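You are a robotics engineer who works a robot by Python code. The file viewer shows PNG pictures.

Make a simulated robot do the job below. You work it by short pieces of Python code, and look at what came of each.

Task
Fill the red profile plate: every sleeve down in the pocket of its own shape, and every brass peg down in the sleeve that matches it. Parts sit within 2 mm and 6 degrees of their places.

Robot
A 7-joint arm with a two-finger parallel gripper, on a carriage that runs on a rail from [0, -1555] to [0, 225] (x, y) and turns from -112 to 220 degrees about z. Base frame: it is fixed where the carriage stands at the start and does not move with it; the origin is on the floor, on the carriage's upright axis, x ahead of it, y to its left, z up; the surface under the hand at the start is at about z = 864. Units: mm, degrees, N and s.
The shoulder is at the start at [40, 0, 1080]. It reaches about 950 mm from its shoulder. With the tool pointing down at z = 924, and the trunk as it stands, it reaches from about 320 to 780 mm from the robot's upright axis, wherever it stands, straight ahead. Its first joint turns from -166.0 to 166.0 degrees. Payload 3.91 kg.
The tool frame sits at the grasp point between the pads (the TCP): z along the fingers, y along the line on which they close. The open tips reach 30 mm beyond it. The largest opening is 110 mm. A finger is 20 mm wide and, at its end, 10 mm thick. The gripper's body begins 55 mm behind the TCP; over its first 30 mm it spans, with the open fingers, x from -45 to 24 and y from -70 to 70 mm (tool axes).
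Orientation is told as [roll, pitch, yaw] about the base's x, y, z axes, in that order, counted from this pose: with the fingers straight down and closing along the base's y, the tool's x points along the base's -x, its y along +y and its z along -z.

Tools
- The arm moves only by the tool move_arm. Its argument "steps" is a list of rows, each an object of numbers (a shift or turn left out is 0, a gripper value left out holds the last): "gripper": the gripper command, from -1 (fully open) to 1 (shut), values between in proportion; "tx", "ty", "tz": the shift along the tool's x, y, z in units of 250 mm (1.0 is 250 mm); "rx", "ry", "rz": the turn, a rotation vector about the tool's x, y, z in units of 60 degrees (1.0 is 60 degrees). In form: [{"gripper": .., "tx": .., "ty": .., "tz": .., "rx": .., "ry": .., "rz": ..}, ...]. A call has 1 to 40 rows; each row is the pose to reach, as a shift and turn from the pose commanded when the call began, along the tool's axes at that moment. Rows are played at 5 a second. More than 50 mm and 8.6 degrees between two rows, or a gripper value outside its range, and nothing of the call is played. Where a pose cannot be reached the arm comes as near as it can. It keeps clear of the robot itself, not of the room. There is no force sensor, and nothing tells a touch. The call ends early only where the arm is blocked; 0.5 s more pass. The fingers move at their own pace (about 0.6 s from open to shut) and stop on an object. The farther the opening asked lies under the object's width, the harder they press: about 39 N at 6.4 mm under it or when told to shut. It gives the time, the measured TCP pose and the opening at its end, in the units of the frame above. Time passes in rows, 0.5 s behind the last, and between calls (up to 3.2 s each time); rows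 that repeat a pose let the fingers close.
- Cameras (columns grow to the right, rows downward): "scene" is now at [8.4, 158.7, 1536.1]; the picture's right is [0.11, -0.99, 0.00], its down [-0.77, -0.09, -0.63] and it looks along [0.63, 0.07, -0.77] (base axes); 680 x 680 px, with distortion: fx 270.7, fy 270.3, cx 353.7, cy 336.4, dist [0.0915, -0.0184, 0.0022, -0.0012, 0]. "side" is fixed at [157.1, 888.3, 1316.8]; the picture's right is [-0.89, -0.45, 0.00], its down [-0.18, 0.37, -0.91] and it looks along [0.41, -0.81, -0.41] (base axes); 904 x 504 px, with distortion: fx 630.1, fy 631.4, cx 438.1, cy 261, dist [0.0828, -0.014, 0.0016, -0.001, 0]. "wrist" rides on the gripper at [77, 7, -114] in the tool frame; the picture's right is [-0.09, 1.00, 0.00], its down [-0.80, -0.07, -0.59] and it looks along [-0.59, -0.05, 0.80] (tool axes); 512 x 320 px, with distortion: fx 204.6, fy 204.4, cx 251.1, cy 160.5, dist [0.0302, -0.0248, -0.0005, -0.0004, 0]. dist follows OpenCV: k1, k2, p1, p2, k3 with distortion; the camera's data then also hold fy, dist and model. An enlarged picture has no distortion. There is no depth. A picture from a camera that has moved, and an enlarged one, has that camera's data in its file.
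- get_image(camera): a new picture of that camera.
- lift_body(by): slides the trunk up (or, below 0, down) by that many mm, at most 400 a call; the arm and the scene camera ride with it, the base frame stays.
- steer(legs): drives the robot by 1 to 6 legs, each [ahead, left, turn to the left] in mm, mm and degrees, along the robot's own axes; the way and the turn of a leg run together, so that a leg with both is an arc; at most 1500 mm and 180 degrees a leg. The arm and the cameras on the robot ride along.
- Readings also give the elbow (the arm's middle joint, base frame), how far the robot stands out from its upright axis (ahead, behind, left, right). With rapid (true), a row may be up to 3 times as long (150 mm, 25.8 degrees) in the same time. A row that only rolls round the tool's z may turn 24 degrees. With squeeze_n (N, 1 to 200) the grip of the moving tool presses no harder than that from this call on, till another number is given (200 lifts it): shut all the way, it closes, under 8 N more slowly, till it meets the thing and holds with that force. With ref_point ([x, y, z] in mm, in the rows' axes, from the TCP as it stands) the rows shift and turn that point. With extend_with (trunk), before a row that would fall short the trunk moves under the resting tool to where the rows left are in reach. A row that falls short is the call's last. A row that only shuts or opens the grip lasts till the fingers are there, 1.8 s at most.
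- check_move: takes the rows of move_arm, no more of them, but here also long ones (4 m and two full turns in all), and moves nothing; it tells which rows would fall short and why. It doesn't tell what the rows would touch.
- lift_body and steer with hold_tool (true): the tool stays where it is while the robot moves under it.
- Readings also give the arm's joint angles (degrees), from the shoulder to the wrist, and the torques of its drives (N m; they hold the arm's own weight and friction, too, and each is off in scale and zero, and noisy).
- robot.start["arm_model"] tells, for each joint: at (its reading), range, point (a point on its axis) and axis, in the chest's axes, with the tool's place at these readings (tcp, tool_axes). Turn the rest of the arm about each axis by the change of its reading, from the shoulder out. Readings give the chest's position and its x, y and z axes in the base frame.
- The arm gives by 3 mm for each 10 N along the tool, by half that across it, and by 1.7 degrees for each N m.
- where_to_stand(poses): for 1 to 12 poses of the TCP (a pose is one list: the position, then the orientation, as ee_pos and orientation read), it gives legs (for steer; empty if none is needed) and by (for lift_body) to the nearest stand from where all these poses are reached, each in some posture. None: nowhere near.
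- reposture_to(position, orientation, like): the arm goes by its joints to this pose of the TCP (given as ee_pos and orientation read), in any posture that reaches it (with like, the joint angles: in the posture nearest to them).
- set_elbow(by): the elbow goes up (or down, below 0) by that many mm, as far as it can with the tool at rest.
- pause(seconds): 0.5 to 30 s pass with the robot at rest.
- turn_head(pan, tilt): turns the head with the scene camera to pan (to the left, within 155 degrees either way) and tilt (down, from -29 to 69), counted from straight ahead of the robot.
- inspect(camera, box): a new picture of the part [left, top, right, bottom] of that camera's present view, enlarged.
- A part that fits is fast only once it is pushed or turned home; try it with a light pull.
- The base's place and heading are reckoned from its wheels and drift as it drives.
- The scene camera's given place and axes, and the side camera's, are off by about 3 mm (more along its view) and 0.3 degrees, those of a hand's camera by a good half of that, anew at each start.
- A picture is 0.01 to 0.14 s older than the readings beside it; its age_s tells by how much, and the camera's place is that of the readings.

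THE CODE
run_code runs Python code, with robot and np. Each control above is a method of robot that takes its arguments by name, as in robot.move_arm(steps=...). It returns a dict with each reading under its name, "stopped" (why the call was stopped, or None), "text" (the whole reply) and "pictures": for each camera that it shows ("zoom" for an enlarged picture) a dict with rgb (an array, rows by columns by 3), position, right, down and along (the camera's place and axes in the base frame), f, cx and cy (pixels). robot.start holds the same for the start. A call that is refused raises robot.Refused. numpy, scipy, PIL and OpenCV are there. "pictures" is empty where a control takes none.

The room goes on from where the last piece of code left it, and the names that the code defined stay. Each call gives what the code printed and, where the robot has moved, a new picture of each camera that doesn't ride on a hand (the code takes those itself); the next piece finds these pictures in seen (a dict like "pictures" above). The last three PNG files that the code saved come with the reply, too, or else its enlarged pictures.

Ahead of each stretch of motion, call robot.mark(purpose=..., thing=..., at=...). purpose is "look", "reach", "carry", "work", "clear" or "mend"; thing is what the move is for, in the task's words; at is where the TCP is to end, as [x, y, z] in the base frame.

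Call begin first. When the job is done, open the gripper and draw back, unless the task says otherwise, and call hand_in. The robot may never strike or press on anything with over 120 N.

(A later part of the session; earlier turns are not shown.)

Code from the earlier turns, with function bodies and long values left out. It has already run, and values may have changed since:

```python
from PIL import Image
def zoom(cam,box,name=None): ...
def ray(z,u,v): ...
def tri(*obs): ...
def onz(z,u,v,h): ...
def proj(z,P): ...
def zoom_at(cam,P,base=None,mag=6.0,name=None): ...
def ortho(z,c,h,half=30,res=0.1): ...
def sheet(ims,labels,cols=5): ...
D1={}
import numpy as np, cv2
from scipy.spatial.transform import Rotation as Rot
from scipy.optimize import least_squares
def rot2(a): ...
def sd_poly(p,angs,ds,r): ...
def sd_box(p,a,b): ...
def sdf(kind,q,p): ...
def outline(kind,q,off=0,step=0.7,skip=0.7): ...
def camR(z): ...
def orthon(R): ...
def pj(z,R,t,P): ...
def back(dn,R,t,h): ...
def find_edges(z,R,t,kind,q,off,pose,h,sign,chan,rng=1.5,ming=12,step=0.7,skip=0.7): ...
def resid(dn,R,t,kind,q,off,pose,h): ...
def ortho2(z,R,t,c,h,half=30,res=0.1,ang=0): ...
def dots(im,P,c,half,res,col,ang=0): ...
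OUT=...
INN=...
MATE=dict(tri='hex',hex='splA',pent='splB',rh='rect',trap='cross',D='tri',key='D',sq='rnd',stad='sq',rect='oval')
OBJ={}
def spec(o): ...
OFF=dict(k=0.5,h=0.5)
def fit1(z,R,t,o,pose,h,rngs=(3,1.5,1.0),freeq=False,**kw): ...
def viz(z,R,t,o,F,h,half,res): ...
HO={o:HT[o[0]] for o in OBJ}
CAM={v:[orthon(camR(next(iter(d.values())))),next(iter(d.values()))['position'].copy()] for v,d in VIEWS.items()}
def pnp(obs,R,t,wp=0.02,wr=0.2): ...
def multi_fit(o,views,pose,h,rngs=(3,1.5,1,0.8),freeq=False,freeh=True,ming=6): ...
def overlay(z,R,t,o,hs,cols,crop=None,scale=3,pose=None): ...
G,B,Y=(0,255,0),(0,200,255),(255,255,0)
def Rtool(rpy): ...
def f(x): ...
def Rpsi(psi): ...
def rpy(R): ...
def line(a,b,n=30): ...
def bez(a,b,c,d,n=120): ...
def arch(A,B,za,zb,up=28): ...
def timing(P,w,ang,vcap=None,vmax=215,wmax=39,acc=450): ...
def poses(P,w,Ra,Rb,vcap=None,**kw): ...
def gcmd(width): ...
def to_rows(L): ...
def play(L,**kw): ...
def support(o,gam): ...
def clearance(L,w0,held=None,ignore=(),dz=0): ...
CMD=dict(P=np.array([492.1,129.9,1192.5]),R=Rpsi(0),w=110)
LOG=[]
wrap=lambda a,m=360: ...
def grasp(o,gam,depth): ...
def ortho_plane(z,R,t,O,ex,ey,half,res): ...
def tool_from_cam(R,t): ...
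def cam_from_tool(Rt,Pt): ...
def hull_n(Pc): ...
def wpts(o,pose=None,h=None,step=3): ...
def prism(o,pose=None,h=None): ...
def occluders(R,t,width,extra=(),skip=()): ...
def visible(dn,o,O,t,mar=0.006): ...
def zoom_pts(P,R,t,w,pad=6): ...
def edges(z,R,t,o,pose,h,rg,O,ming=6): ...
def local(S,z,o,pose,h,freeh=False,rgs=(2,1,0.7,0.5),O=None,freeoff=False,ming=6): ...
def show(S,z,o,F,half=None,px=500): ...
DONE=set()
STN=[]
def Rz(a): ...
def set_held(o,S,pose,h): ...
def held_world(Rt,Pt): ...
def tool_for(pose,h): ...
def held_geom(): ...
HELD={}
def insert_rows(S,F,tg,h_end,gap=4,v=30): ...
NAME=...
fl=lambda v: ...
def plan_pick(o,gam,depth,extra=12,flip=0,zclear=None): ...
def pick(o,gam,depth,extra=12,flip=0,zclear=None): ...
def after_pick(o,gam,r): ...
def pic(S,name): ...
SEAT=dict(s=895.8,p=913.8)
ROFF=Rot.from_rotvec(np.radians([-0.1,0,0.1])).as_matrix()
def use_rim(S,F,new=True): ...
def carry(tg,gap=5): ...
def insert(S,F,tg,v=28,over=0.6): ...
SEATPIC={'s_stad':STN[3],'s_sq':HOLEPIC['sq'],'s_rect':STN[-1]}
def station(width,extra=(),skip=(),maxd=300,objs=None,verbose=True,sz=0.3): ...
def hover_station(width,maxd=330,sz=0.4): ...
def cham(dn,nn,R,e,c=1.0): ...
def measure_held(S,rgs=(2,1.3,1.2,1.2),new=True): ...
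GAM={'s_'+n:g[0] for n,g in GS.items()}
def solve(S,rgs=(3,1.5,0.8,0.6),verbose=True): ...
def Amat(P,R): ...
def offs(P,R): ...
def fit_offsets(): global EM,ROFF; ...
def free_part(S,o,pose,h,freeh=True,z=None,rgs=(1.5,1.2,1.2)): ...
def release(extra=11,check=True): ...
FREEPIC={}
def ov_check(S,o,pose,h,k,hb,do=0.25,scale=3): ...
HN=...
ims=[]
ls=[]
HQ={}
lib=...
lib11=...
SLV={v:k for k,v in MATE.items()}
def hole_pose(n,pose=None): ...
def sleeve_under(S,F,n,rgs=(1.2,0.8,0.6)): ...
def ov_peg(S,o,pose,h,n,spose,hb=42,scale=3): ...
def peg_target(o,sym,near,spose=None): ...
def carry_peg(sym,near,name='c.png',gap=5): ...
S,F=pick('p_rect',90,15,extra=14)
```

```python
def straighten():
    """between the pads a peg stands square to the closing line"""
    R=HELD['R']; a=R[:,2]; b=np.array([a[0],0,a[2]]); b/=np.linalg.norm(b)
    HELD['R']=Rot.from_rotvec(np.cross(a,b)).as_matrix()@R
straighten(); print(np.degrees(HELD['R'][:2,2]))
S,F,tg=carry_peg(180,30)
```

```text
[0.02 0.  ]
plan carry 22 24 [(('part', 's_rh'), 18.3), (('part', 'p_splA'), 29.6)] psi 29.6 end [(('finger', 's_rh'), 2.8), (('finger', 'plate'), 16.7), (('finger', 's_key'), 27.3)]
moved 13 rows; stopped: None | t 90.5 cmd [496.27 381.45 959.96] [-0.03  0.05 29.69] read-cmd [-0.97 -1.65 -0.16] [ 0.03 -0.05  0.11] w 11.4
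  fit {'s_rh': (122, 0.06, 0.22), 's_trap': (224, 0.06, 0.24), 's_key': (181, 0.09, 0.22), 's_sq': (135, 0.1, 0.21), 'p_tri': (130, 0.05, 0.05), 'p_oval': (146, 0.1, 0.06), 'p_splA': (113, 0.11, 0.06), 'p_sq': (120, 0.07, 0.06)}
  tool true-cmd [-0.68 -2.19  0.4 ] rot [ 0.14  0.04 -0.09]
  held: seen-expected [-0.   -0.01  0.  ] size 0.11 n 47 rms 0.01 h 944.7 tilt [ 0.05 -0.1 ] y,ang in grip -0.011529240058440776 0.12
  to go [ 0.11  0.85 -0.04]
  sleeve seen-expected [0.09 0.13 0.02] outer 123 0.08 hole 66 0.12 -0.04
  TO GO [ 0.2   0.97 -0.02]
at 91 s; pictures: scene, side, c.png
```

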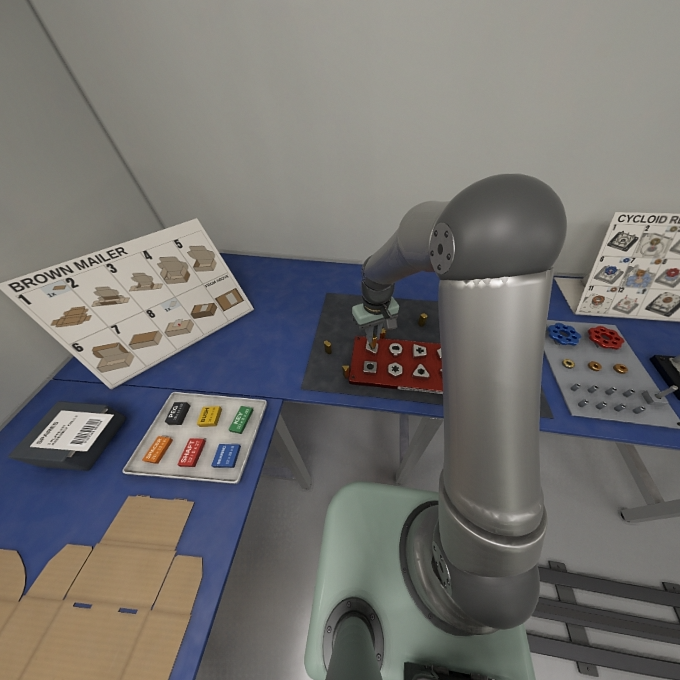

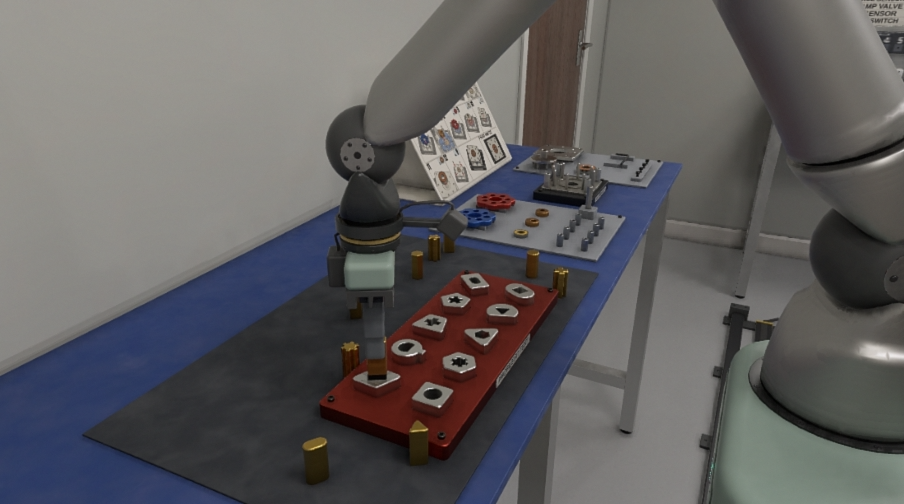

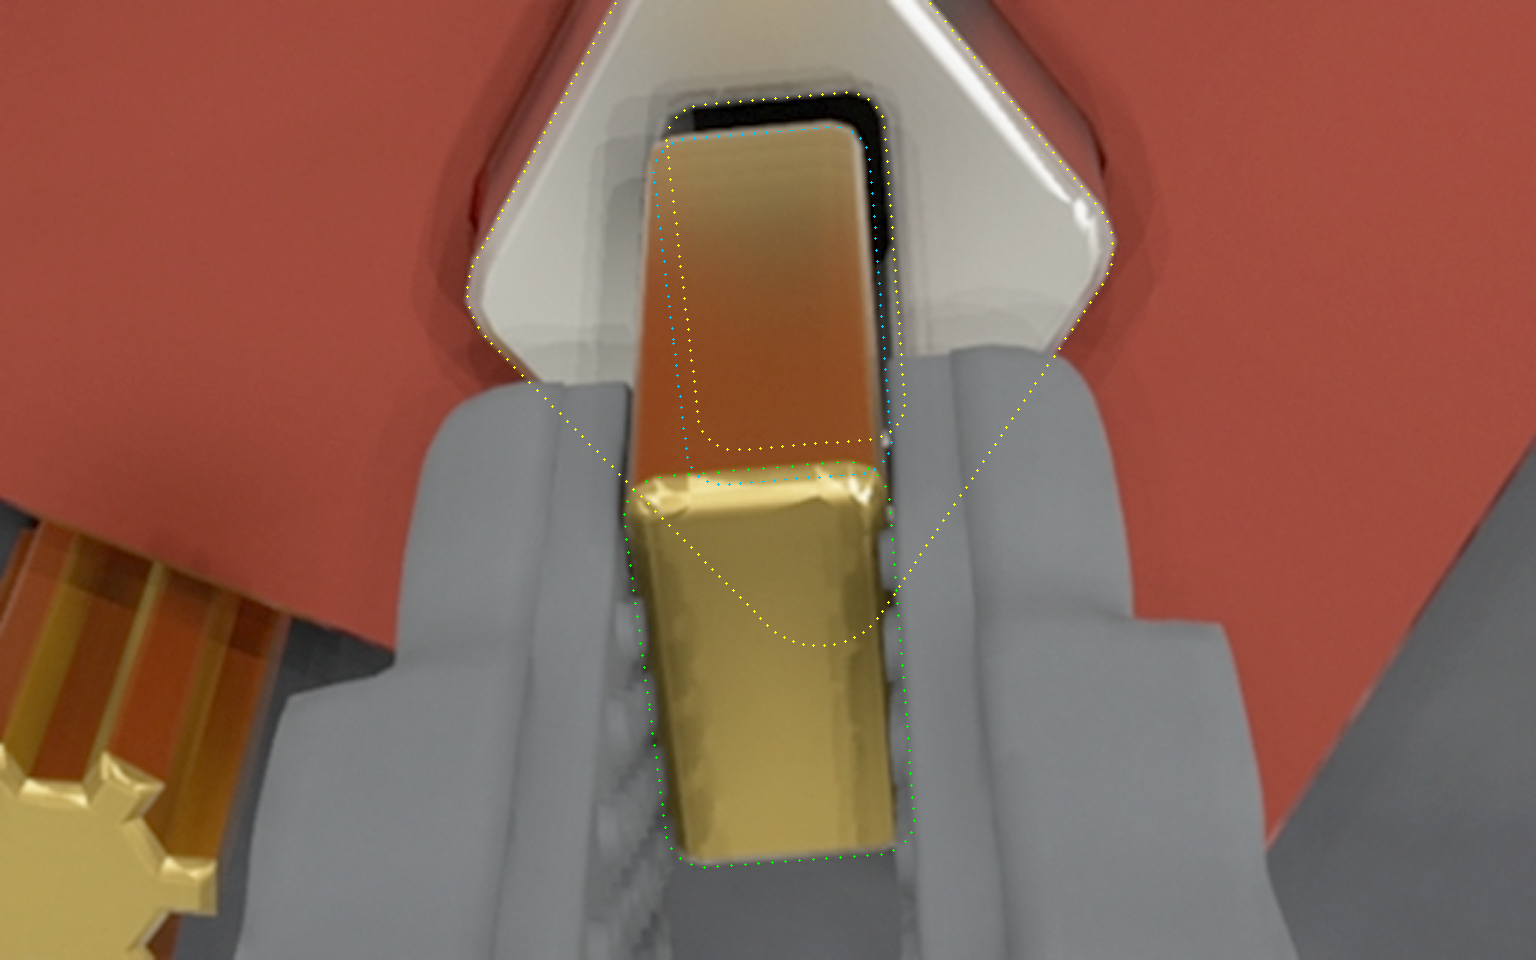

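```python
tg2=tg.copy(); tg2[:2]+=0.15*S['Rt'][:2,1]
L=insert_rows(S,F,tg2,F['h']-11,gap=5,v=25)
r=play(L)
Sx=hover_station(r['gripper_width'],sz=5); Fx=measure_held(Sx)
print('h',Fx['h'],'wanted',F['h']-11,r['joint torques'],LOG[-2]['r']['joint torques'])
assert Fx['h']<F['h']-11+2.6
D=F['h']-11-(SEAT['p']-0.6)
L=[[CMD['P']-[0,0,d],CMD['R'],None,1] for d in (5,12,D-1.5,D)]
r=play(L)
S=hover_station(r['gripper_width'],sz=5); F=measure_held(S); S['tg']=tg; S['seated']=True
print('off',F['pose']-tg,'h-seat',F['h']-SEAT['p'],r['joint torques'])
Image.fromarray(ov_check(S,'p_rect',F['pose'],F['h'],[],17,do=0.05)).save('a.png')
```

```text
moved 5 rows; stopped: None | t 92.0 cmd [496.38 382.58 948.96] [-0.14  0.06 29.67] read-cmd [ 0.52 -1.38  0.14] [ 0.24 -0.06  0.03] w 11.4
  fit {'s_rh': (112, 0.13, 0.22), 's_trap': (222, 0.06, 0.24), 's_key': (185, 0.11, 0.22), 's_sq': (133, 0.06, 0.21), 'p_tri': (127, 0.07, 0.05), 'p_oval': (140, 0.09, 0.06), 'p_splA': (122, 0.11, 0.06), 'p_sq': (120, 0.1, 0.05)}
  tool true-cmd [-0.53 -1.66  0.64] rot [ 0.26  0.1  -0.14]
  held: seen-expected [ 0. -0.  0.] size 0.12 n 46 rms 0.01 h 933.94 tilt [ 0.06 -0.11] y,ang in grip -0.010024076688562242 0.11
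h 933.9358347332635 wanted 933.6984973316871 [0.05, -17.42, 0.41, -6.19, -0.01, -0.07, -0.14] [-0.11, -17.6, 0.66, -6.63, 0.05, 0.09, -0.07]
moved 4 rows; stopped: None | t 93.2 cmd [496.38 382.58 928.46] [-0.14  0.06 29.67] read-cmd [ 1.42 -1.68  0.64] [ 0.24 -0.06  0.03] w 11.4
  fit {'s_trap': (231, 0.08, 0.24), 's_key': (176, 0.05, 0.22), 's_sq': (157, 0.15, 0.21), 'p_tri': (136, 0.05, 0.05), 'p_oval': (71, 0.12, 0.06), 'p_splA': (123, 0.13, 0.06), 'p_sq': (117, 0.07, 0.06)}
  tool true-cmd [-0.15 -1.82  0.51] rot [ 0.24  0.04 -0.14]
  held: seen-expected [-0.53 -0.31  0.  ] size 0.33 n 33 rms 0.05 h 913.32 tilt [ 0.  -0.1] y,ang in grip -0.017303157844038727 0.12
off [-0.07  0.22 -0.04] h-seat -0.4837104261501963 [-0.22, -17.68, 0.31, -6.03, -0.05, 0.09, -0.12]
at 93 s; pictures: scene, side, a.png
```

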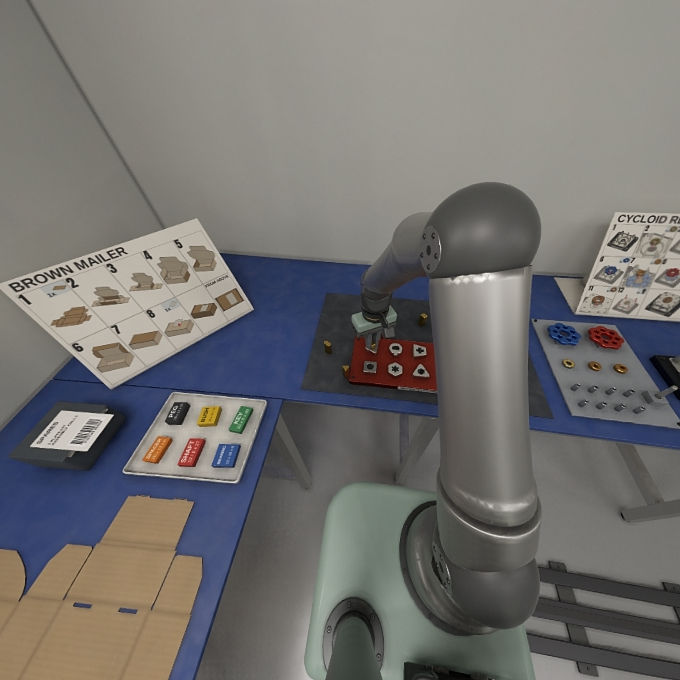

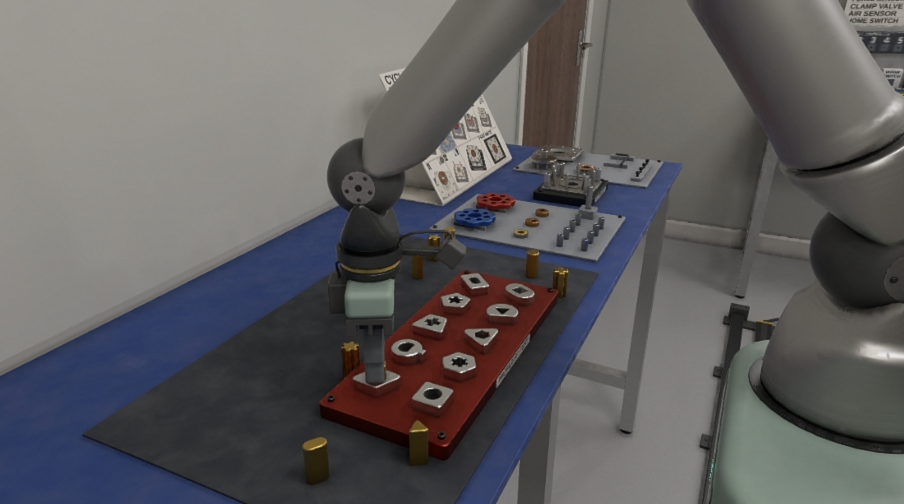

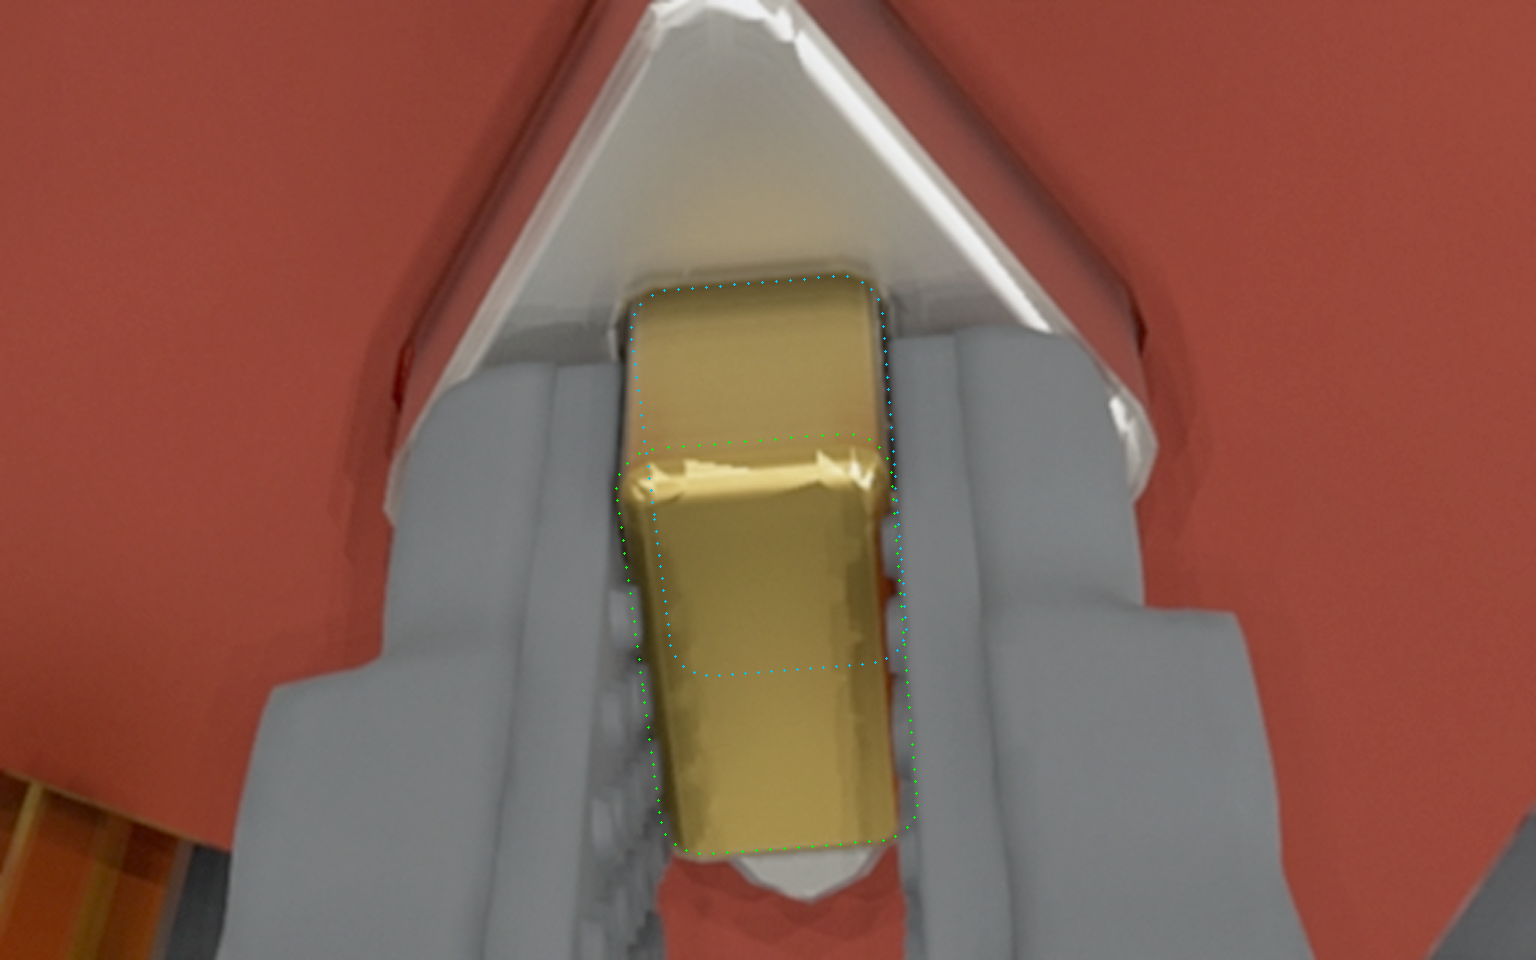

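```python
lib12=r'''
def release_peg(extra=10):
    o=HELD['o']; S0_=STN[-1]; wd=S0_['width']+extra
    OBJ[o]=S0_['tg'].copy(); HO[o]=SEAT['p']; n=SLV[o[2:]]
    robot.mark(purpose='clear',thing=NAME[o],at=fl(CMD['P']))
    r=play([[CMD['P'].copy(),CMD['R'],wd,1]])
    HELD.clear(); HELD['last']=o; DONE.add(o)
def pick_peg(o,extra=14,flip=0,name='a.png'):
    gam=GAM[o]; L,P=plan_pick(o,gam,15,extra,flip)
    robot.mark(purpose='reach',thing=NAME[o],at=fl(P))
    r=play(L,squeeze_n=20); S,F=after_pick(o,gam,r)
    Image.fromarray(ov_check(S,o,F['pose'],F['h'],[],42.4,do=0.05)[:,350:1200]).save(name); straighten()
    return S,F
def insert_peg(S,F,tg,dy=0.1,dx=0,name='b.png'):
    o=HELD['o']; d=S['togo']; assert np.hypot(*d[:2])<2.5 and abs(d[2])<3
    tg2=tg.copy(); tg2[:2]+=dy*S['Rt'][:2,1]+dx*S['Rt'][:2,0]
    L=insert_rows(S,F,tg2,SEAT['p']-0.6,gap=5,v=25); D=F['h']-(SEAT['p']-0.6); P0=L[0][0]+[0,0,1.5]
    L=[[P0-[0,0,x],L[0][1],None,1] for x in (1.5,3.8,7,11.5,18,25,D-1.5,D)]
    r=play(L)
    Sx=hover_station(r['gripper_width'],sz=5); pose,h,_=held_world(Sx['Rt'],Sx['Pt']); Sx['tg']=tg; Sx['seated']=True
    Sx['zh']=zoom_pts(prism(o,pose,h),Sx['R'],Sx['t'],Sx['w'])
    d=pose-tg; d[2]=wrap(d[2]); print('  SEATED? off',d,'h-seat',round(h-SEAT['p'],2),'torques',r['joint torques'],LOG[-2]['r']['joint torques'])
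    Image.fromarray(ov_check(Sx,o,pose,h,[],17.3,do=0.05)[:,350:1200]).save(name)
    Sx['ok']=np.hypot(*d[:2])<1.1 and -1.2<h-SEAT['p']<2.2
    return Sx
'''
open('lib12.py','w').write(lib12); exec(lib12)
lib11=lib11.replace("hb=42,","hb=42.4,"); exec(lib11)
release_peg(); fit_offsets()
S,F=pick_peg('p_oval')
S,F,tg=carry_peg(180,-45)
```

```text
moved 1 rows; stopped: None | t 94.4 cmd [496.38 382.58 928.46] [-0.14  0.06 29.67] read-cmd [ 1.42 -1.58  0.54] [ 0.24 -0.06  0.03] w 21.5
offset model [ 0.29 -1.38 -0.02  0.11  0.97  0.18] rms 0.55 [ 0.05 -0.01 -0.13]
plan p_oval psi 56.6 up 26 air [(('finger', 'p_rect'), 9.5), (('finger', 'p_oval'), 19.0)] end [(('finger', 'plate'), 56.9), (('finger', 'p_tri'), 75.5)]
moved 10 rows; stopped: None | t 97.5 cmd [484.29 513.53 921.  ] [-0.02  0.05 56.71] read-cmd [-0.09 -0.53 -0.8 ] [-0.08  0.25  0.09] w 12.9
  fit {}
  tool true-cmd [-0.37 -1.94  0.4 ] rot [ 0.05 -0.01 -0.13]
  held: seen-expected [-0.16 -0.2   0.13] size 0.13 n 62 rms 0.12 h 905.6 tilt [-0. -0.] y,ang in grip 0.07116063443182534 0.13
  in tool [ 0.26  0.02 15.8 ] closing angle err 0.13 width 12.9 expected 13.4
plan carry 38 28 [(('part', 'p_rect'), 10.5), (('part', 's_rect'), 18.0)] psi -45.5 end [(('finger', 's_rect'), 2.9), (('finger', 'plate'), 16.8), (('finger', 's_pent'), 26.5)]
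moved 19 rows; stopped: None | t 101.6 cmd [497.07 101.05 960.1 ] [ -0.04  -0.03 -45.41] read-cmd [ 0.73 -1.85 -1.2 ] [ 0.24  0.23 -0.19] w 0.0
  fit {'s_pent': (185, 0.05, 0.2), 's_stad': (197, 0.14, 0.23), 's_rect': (165, 0.06, 0.22), 'p_sq': (93, 0.19, 0.06), 'p_rnd': (131, 0.07, 0.05), 'p_cross': (144, 0.18, 0.05)}
  tool true-cmd [ 0.09 -0.56  0.92] rot [ 0.14 -0.11 -0.23]
numpy/_core/fromnumeric.py:3860: RuntimeWarning: Mean of empty slice.
  return _methods._mean(a, axis=axis, dtype=dtype,
numpy/_core/_methods.py:144: RuntimeWarning: invalid value encountered in scalar divide
  ret = ret.dtype.type(ret / rcount)
  held: seen-expected [-0.22  0.12  0.  ] size 0.0 n 0 rms nan h 945.22 tilt [-0.1  -0.09] y,ang in grip -9.75337866027104e-13 0.13
  to go [-0.18 -0.22  0.1 ]
  sleeve seen-expected [ 0.17 -0.18  0.09] outer 165 0.04 hole 60 0.06 -0.03
  TO GO [-0.17 -0.32  0.19]
at 102 s; pictures: scene, side, a.png, c.png
```

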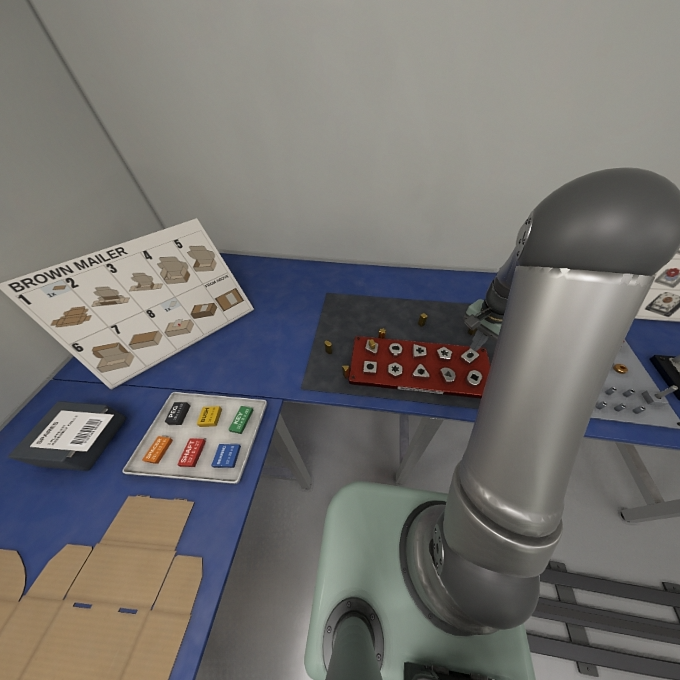

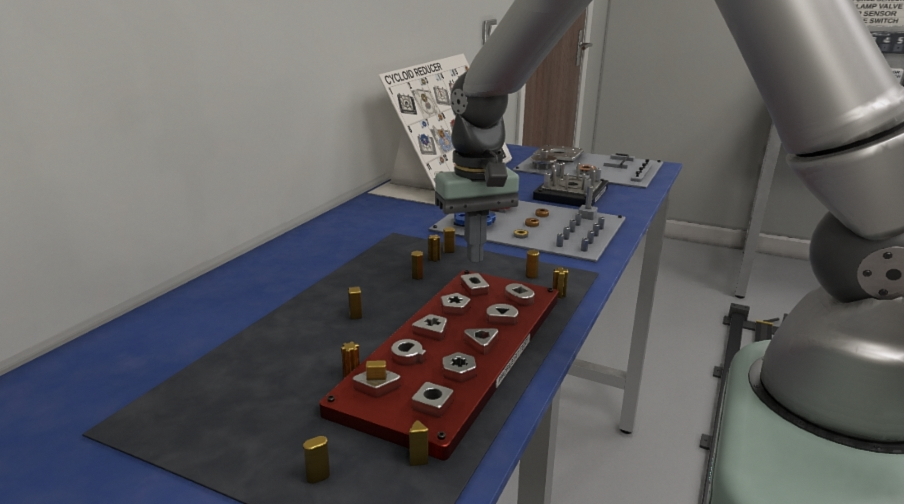

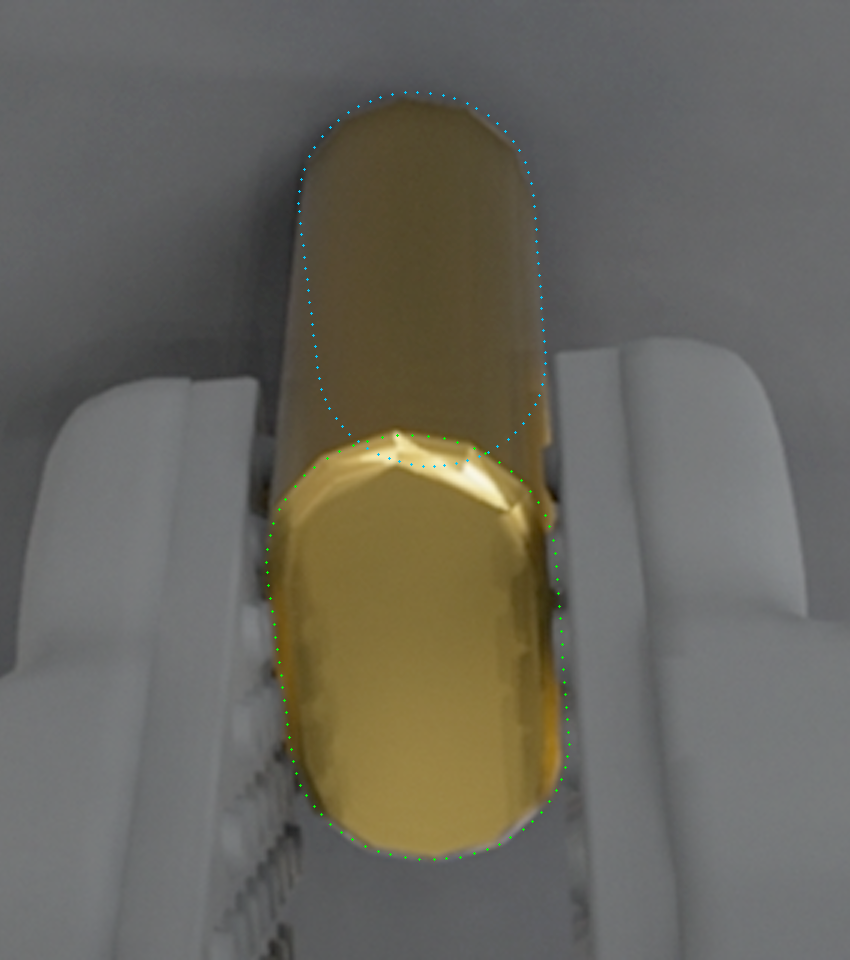

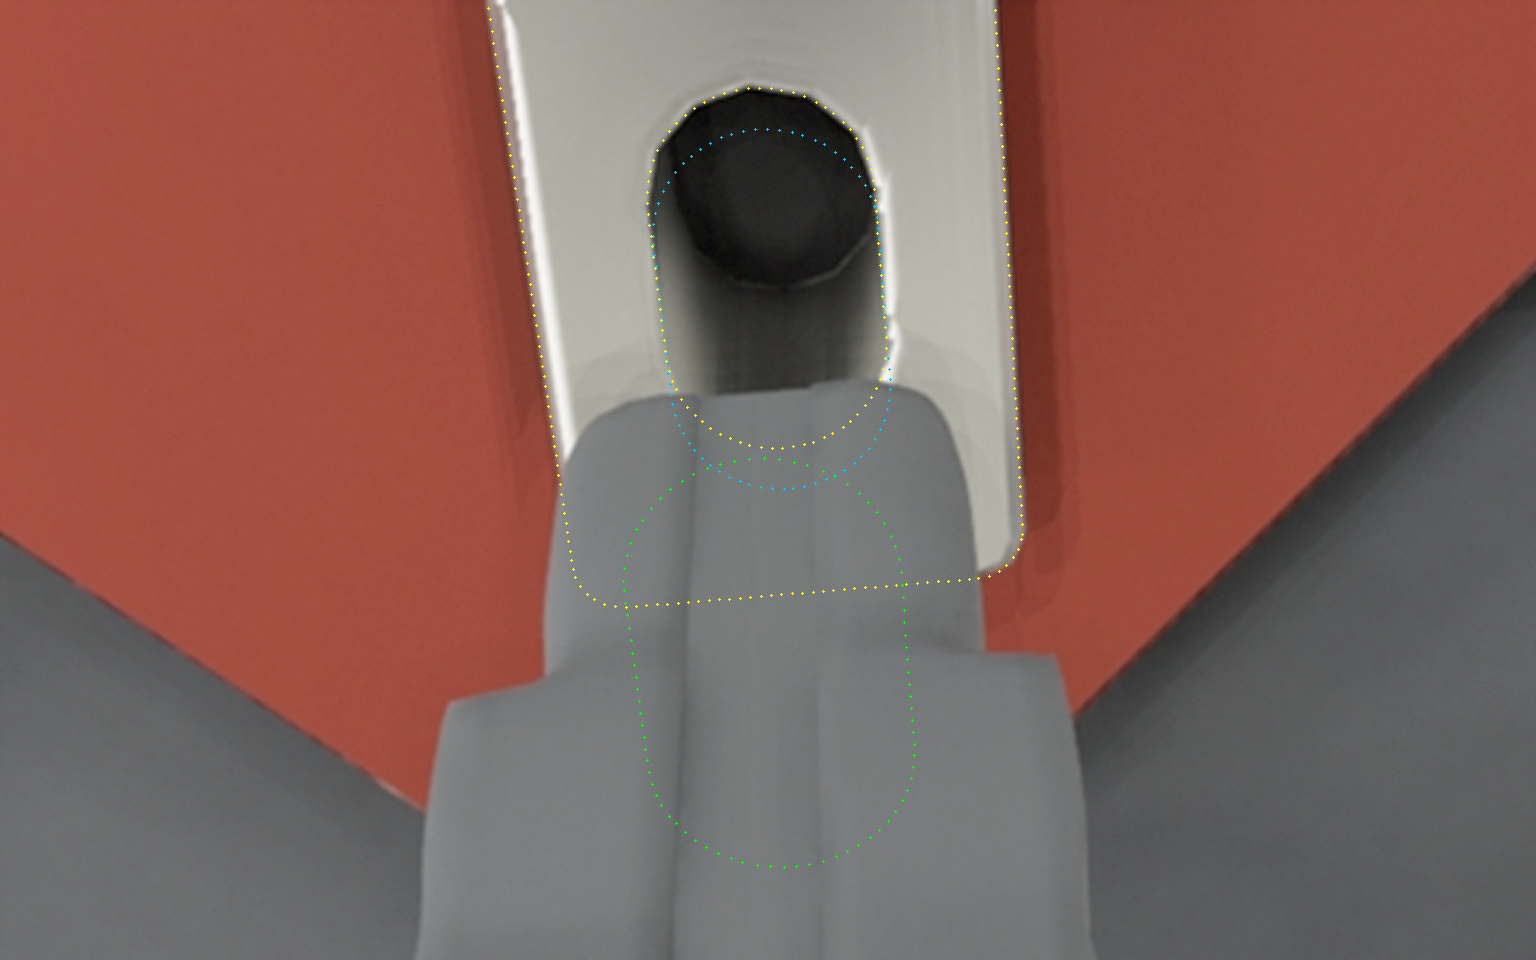

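```python
STN[-1]['seated']=False
sc=robot.get_image(camera='scene')['pictures']['scene']; sd=robot.get_image(camera='side')['pictures']['side']
o='p_oval'; old=OBJ[o].copy()
zs=zoom_at('scene',[*old[:2],890],sc); zd=zoom_at('side',[*old[:2],888],sd)
# scene camera's place now, from the pegs that have not been touched
for oo in ('p_tri','p_splA','p_sq'):
    z1=zoom_at('scene',[*OBJ[oo][:2],890],sc); Fx=fit1(z1,*CAM['S1'],oo,OBJ[oo],HO[oo],rngs=(2,1,0.8),ming=6); print(oo,'scene',Fx['pose']-OBJ[oo])
Fs=fit1(zs,*CAM['S1'],o,old,HO[o],rngs=(3,2,1,0.8),ming=6); Fd=fit1(zd,*CAM['D1'],o,old,HO[o],rngs=(3,2,1,0.8),ming=6)
Fd0=fit1(D1[o],*CAM['D1'],o,old,HO[o],rngs=(3,2,1,0.8),ming=6)
print('scene',Fs['pose']-old,'side',Fd['pose']-old,'side before',Fd0['pose']-old)
zr=zoom_at('side',[*OBJ['p_rect'][:2],900],sd)
Image.fromarray(np.hstack([overlay(zd,*CAM['D1'],o,[905.6,863.3],[G,B]),overlay(zs,*CAM['S1'],o,[905.6,863.3],[G,B]),overlay(zr,*CAM['D1'],'p_rect',[913.8,896.4],[G,B])])).save('a.png')
print([ (l['r']['time'],l['r']['gripper_width']) for l in LOG[-4:]]); print(LOG[-2]['r']['text'])
```

```text
p_tri scene [-0.28 -0.71  0.17]
p_splA scene [-0.43 -0.6   0.33]
p_sq scene [-0.42 -0.63 -0.38]
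scene [ 0.19 -2.53 -0.86] side [ 0.57 -1.87 -0.62] side before [ 0.01 -0.05 -0.99]
[(93.2, 11.4), (94.4, 21.5), (97.5, 12.9), (101.6, 0.0)]
time: 97.5
ee_pos: [484.2, 513.0, 920.2]
orientation: [-0.1, 0.3, 56.8]
gripper_width: 12.9
joint angles: [-26.9, 37.3, 8.7, 99.6, -7.7, 44.0, -17.3]
joint torques: [0.13, -19.51, 1.49, -6.15, -0.03, 0.11, -0.16]
elbow: [271.5, 341.3, 1359.9]
joints allow a turn about the tool's z of: [240.0, -190.0]
trunk travel left (down, up): [-525.0, 65.0]
robot x, y, heading: [4.0, 222.2, 0.3]
stands out: [545.0, 209.0, 352.0, 1985.0]
chest position: [0.9, 220.1, 1080.4]
chest axes: [[1.0, 0.0, 0.0], [0.0, 1.0, 0.0], [0.0, 0.0, 1.0]]
head pan, tilt: [6.5, 50.8]
at 102 s; pictures: a.png
```

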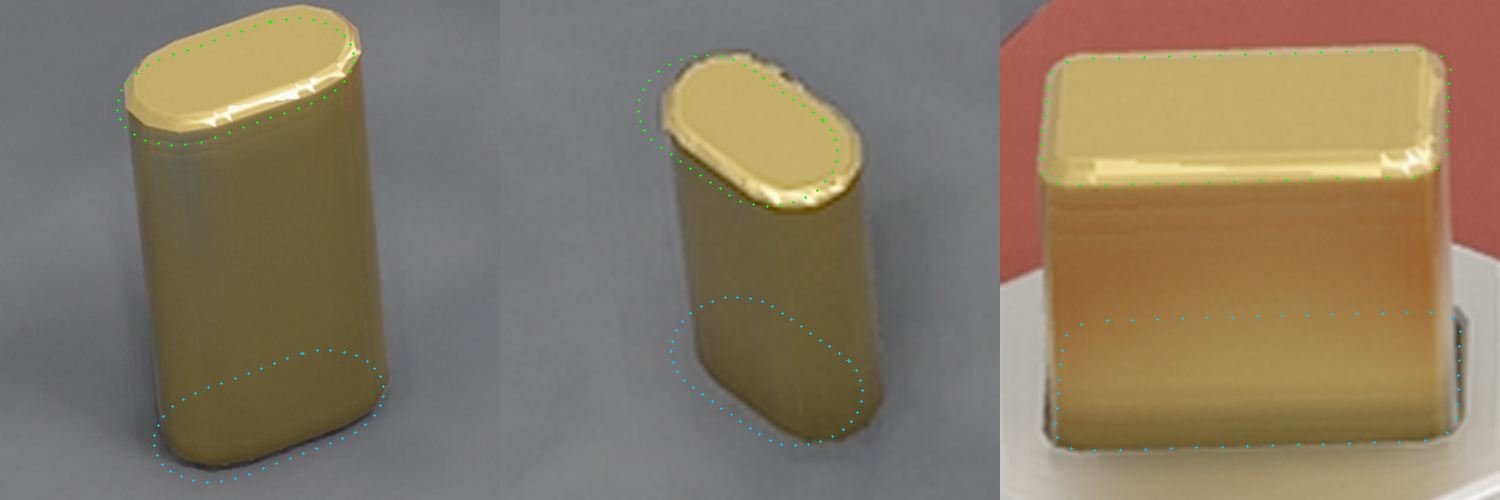

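```python
OBJ['p_oval']=old+[0.58,-1.86,0.2]
HELD.clear(); HELD['last']='p_rect'
lib12=lib12.replace("r=play(L,squeeze_n=20); S,F","r=play(L); S,F"); exec(lib12)
fit_offsets()
o='p_rnd'; GAM[o]=60; P,psi,wd=grasp(o,60,15)
path,wv=arch(CMD['P'],P+offs(P,Rpsi(psi)),0,P[2]+23,up=0)
L=poses(path,wv,CMD['R'],ROFF@Rpsi(psi),vcap=np.where(np.arange(len(path))>=150,80,215))
L[0][2]=wd+14
print(psi,clearance(L[:-2],wd+14),clearance(L,wd+14,ignore=[o])); print(np.array([x[0] for x in L]))
L.append([L[-1][0],L[-1][1],0.0,1])
robot.mark(purpose='reach',thing=NAME[o],at=fl(P))
r=play(L,squeeze_n=200); S,F=after_pick(o,60,r); straighten(); print(r['text'][:400])
Image.fromarray(ov_check(S,o,F['pose'],F['h'],[],42.2,do=0.05)).save('a.png')
```

```text
offset model [ 0.38 -1.41  0.04  0.06  0.95  0.25] rms 0.54 [ 0.05 -0.02 -0.13]
-29.998119242932454 [(('finger', 'p_rnd'), 7.1), (('finger', 's_rect'), 32.5), (('finger', 'p_cross'), 40.4), (('finger', 's_stad'), 41.0)] [(('finger', 's_rect'), 32.5), (('finger', 'plate'), 36.5), (('finger', 'p_cross'), 40.4), (('finger', 's_stad'), 41.0)]
[[494.07  93.96 960.05]
 [485.07  72.69 959.6 ]
 [470.76  38.87 957.98]
 [458.16   9.07 954.99]
 [449.3  -11.86 950.27]
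 [446.43 -18.65 938.74]
 [446.43 -18.65 925.63]
 [446.43 -18.65 921.  ]]
moved 9 rows; stopped: None | t 104.0 cmd [446.43 -18.65 921.  ] [ -0.06  -0.01 -29.87] read-cmd [ 0.37 -1.45 -0.3 ] [-0.04 -0.19  0.07] w 19.1
  fit {'s_stad': (98, 0.07, 0.23), 's_rect': (237, 0.07, 0.24), 'p_cross': (111, 0.04, 0.05)}
  tool true-cmd [-0.14 -0.45  0.36] rot [ 0.02  0.   -0.08]
  held: seen-expected [-0.17  0.42  0.  ] size 0.03 n 92 rms 0.04 h 905.6 tilt [-0.  0.] y,ang in grip -0.03390953053258636 -0.05
  in tool [ 0.3  -0.08 15.76] closing angle err -0.05 width 19.1 expected 19.9
time: 104.0
ee_pos: [446.8, -20.1, 920.7]
orientation: [-0.1, -0.2, -29.8]
gripper_width: 19.1
joint angles: [18.9, 30.9, -14.1, 112.7, 11.5, 37.5, -10.5]
joint torques: [-0.29, -17.51, -0.16, -5.41, 0.03, 0.11, -0.18]
elbow: [253.2, 137.8, 1389.0]
joints allow a turn about the tool's z of: [220.0, -220.0]
trunk travel left (down, up): [-525.0, 65.0]
robot x, y, heading: [4.0, 222.2, 0.3]
stands o
at 104 s; pictures: scene, side, a.png
```

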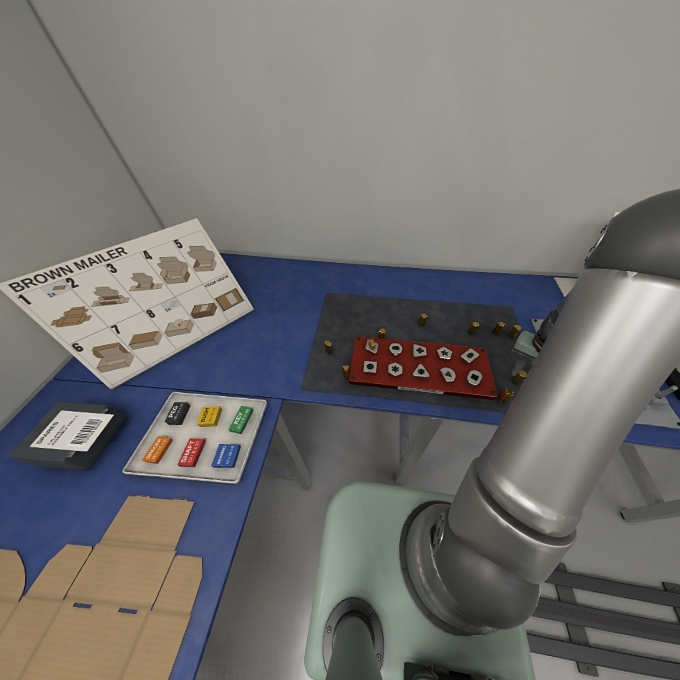

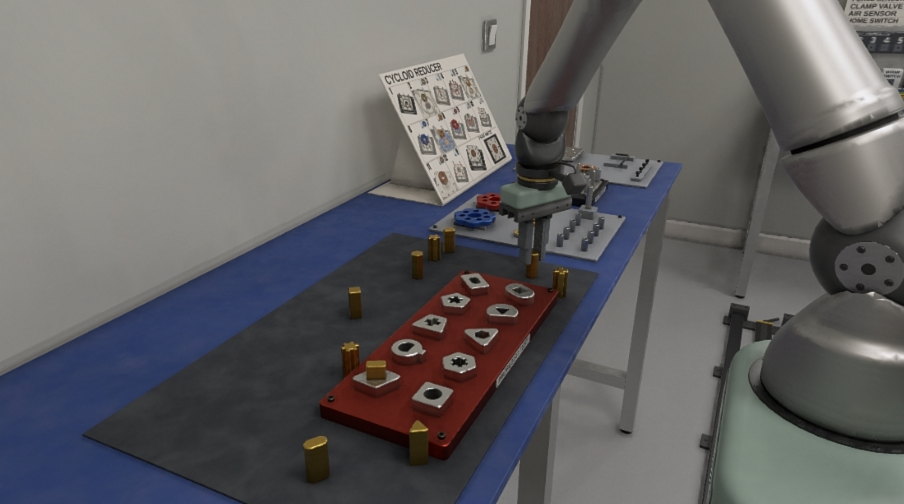

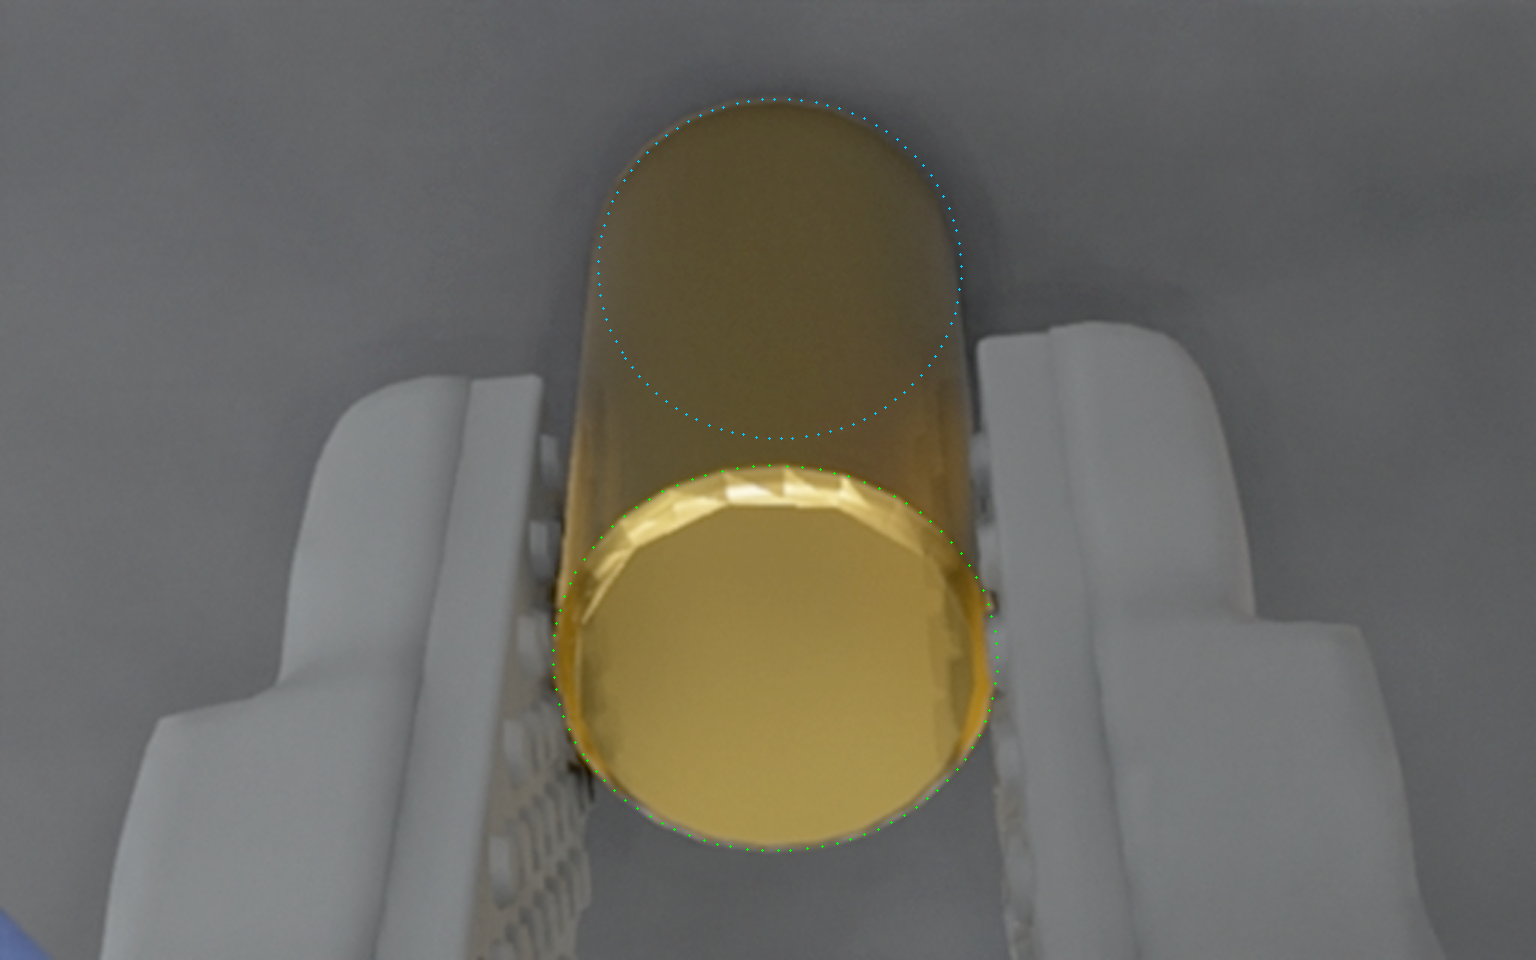

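```python
lib11=lib11.replace("hb=42.4,","hb=42.2,").replace("    pose0,h0,_=held_world(S['Rt'],S['Pt'])\n","    assert S['width']>8,'peg lost'\n    pose0,h0,_=held_world(S['Rt'],S['Pt'])\n"); exec(lib11)
S,F,tg=carry_peg(0,45)
```

```text
plan carry 22 24 [(('part', 's_sq'), 18.1), (('part', 's_stad'), 18.7)] psi 15.0 end [(('finger', 's_sq'), 2.9), (('finger', 'plate'), 16.8), (('finger', 's_hex'), 23.9)]
moved 14 rows; stopped: None | t 107.1 cmd [425.22 381.68 960.06] [-0.05  0.03 15.18] read-cmd [-0.02 -0.28 -1.36] [-0.15  0.07  0.02] w 19.1
  fit {'s_tri': (219, 0.22, 0.23), 's_hex': (214, 0.06, 0.21), 's_pent': (167, 0.14, 0.23), 's_rh': (76, 0.04, 0.22), 's_trap': (175, 0.06, 0.24), 's_D': (110, 0.08, 0.24), 's_key': (196, 0.16, 0.22), 's_sq': (128, 0.12, 0.23), 'p_tri': (129, 0.04, 0.05)}
  tool true-cmd [-0.34 -1.22  0.6 ] rot [-0.11 -0.08 -0.17]
  held: seen-expected [-0.51 -0.02  0.  ] size 0.1 n 113 rms 0.06 h 944.9 tilt [-0.06  0.16] y,ang in grip 0.0802866518642753 -0.05
  to go [ 0.19 -0.11  0.04]
  sleeve seen-expected [-0.41  0.04  0.  ] outer 129 0.06 hole 86 0.1 0.1
  TO GO [-0.21 -0.07  0.  ]
at 107 s; pictures: scene, side, c.png
```

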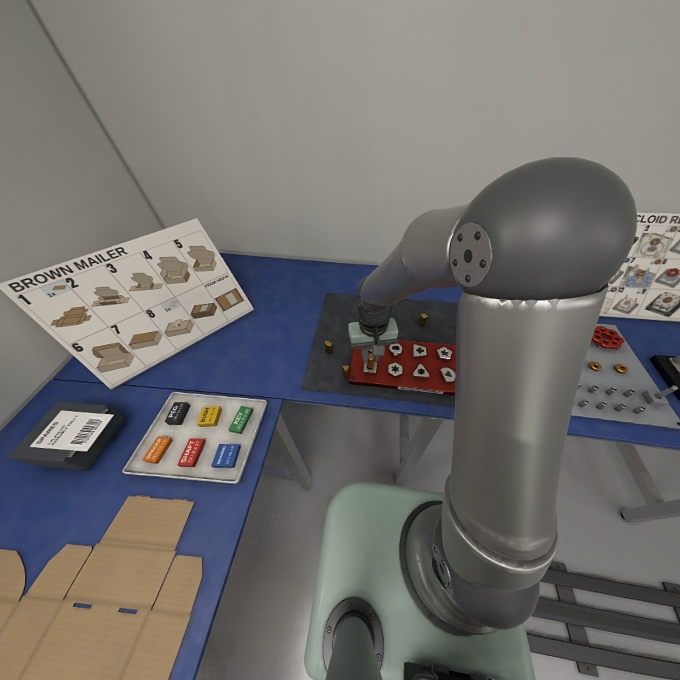

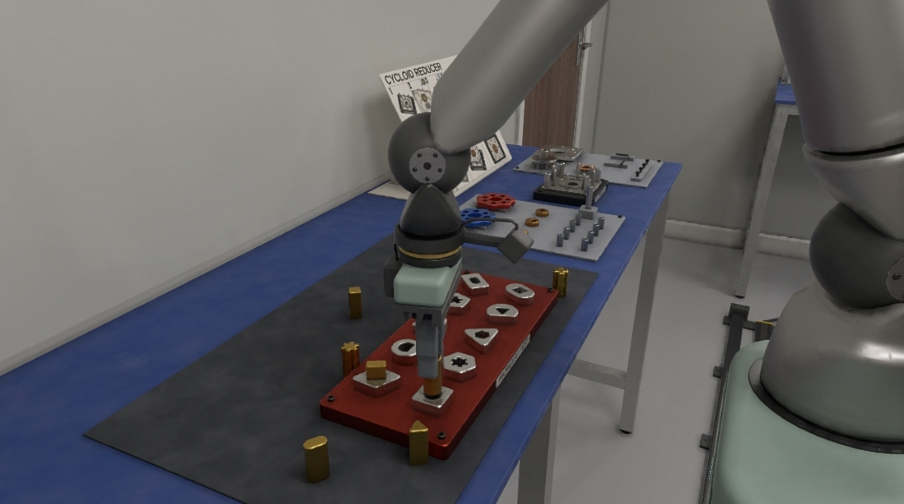

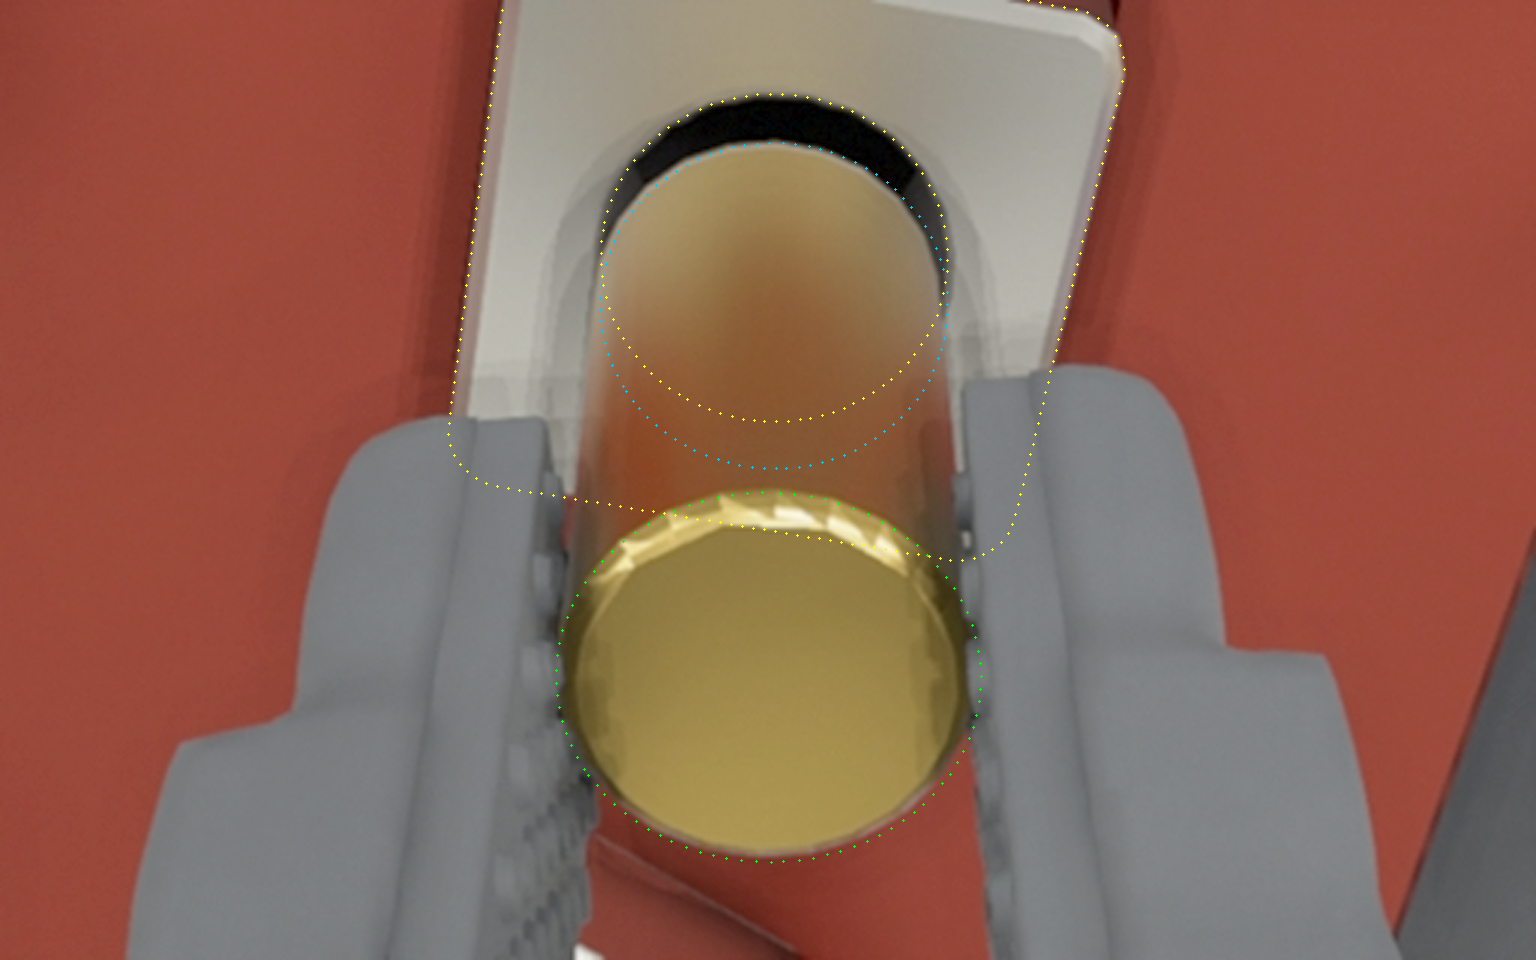

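```python
sd=robot.get_image(camera='side')['pictures']['side']
z=zoom_at('side',[424,380,905],sd)
Sx=dict(zh=z,R=CAM['D1'][0],t=CAM['D1'][1])
im=ov_check(Sx,'p_rnd',F['pose'],F['h'],[('s_sq',S['spose'],895.8,0.2),('h_sq',S['spose'],896.35,0.3)],42.2,do=0.0,scale=3)
H_,W_=im.shape[:2]; Image.fromarray(im[H_//2-500:H_//2+500,W_//2-600:W_//2+600]).save('a.png')
print(F['pose'],F['h'],S['spose'])
```

```text
[424.12 380.24  44.96] 944.9046083817703 [423.91 380.17  -0.06]
at 107 s; pictures: a.png
```

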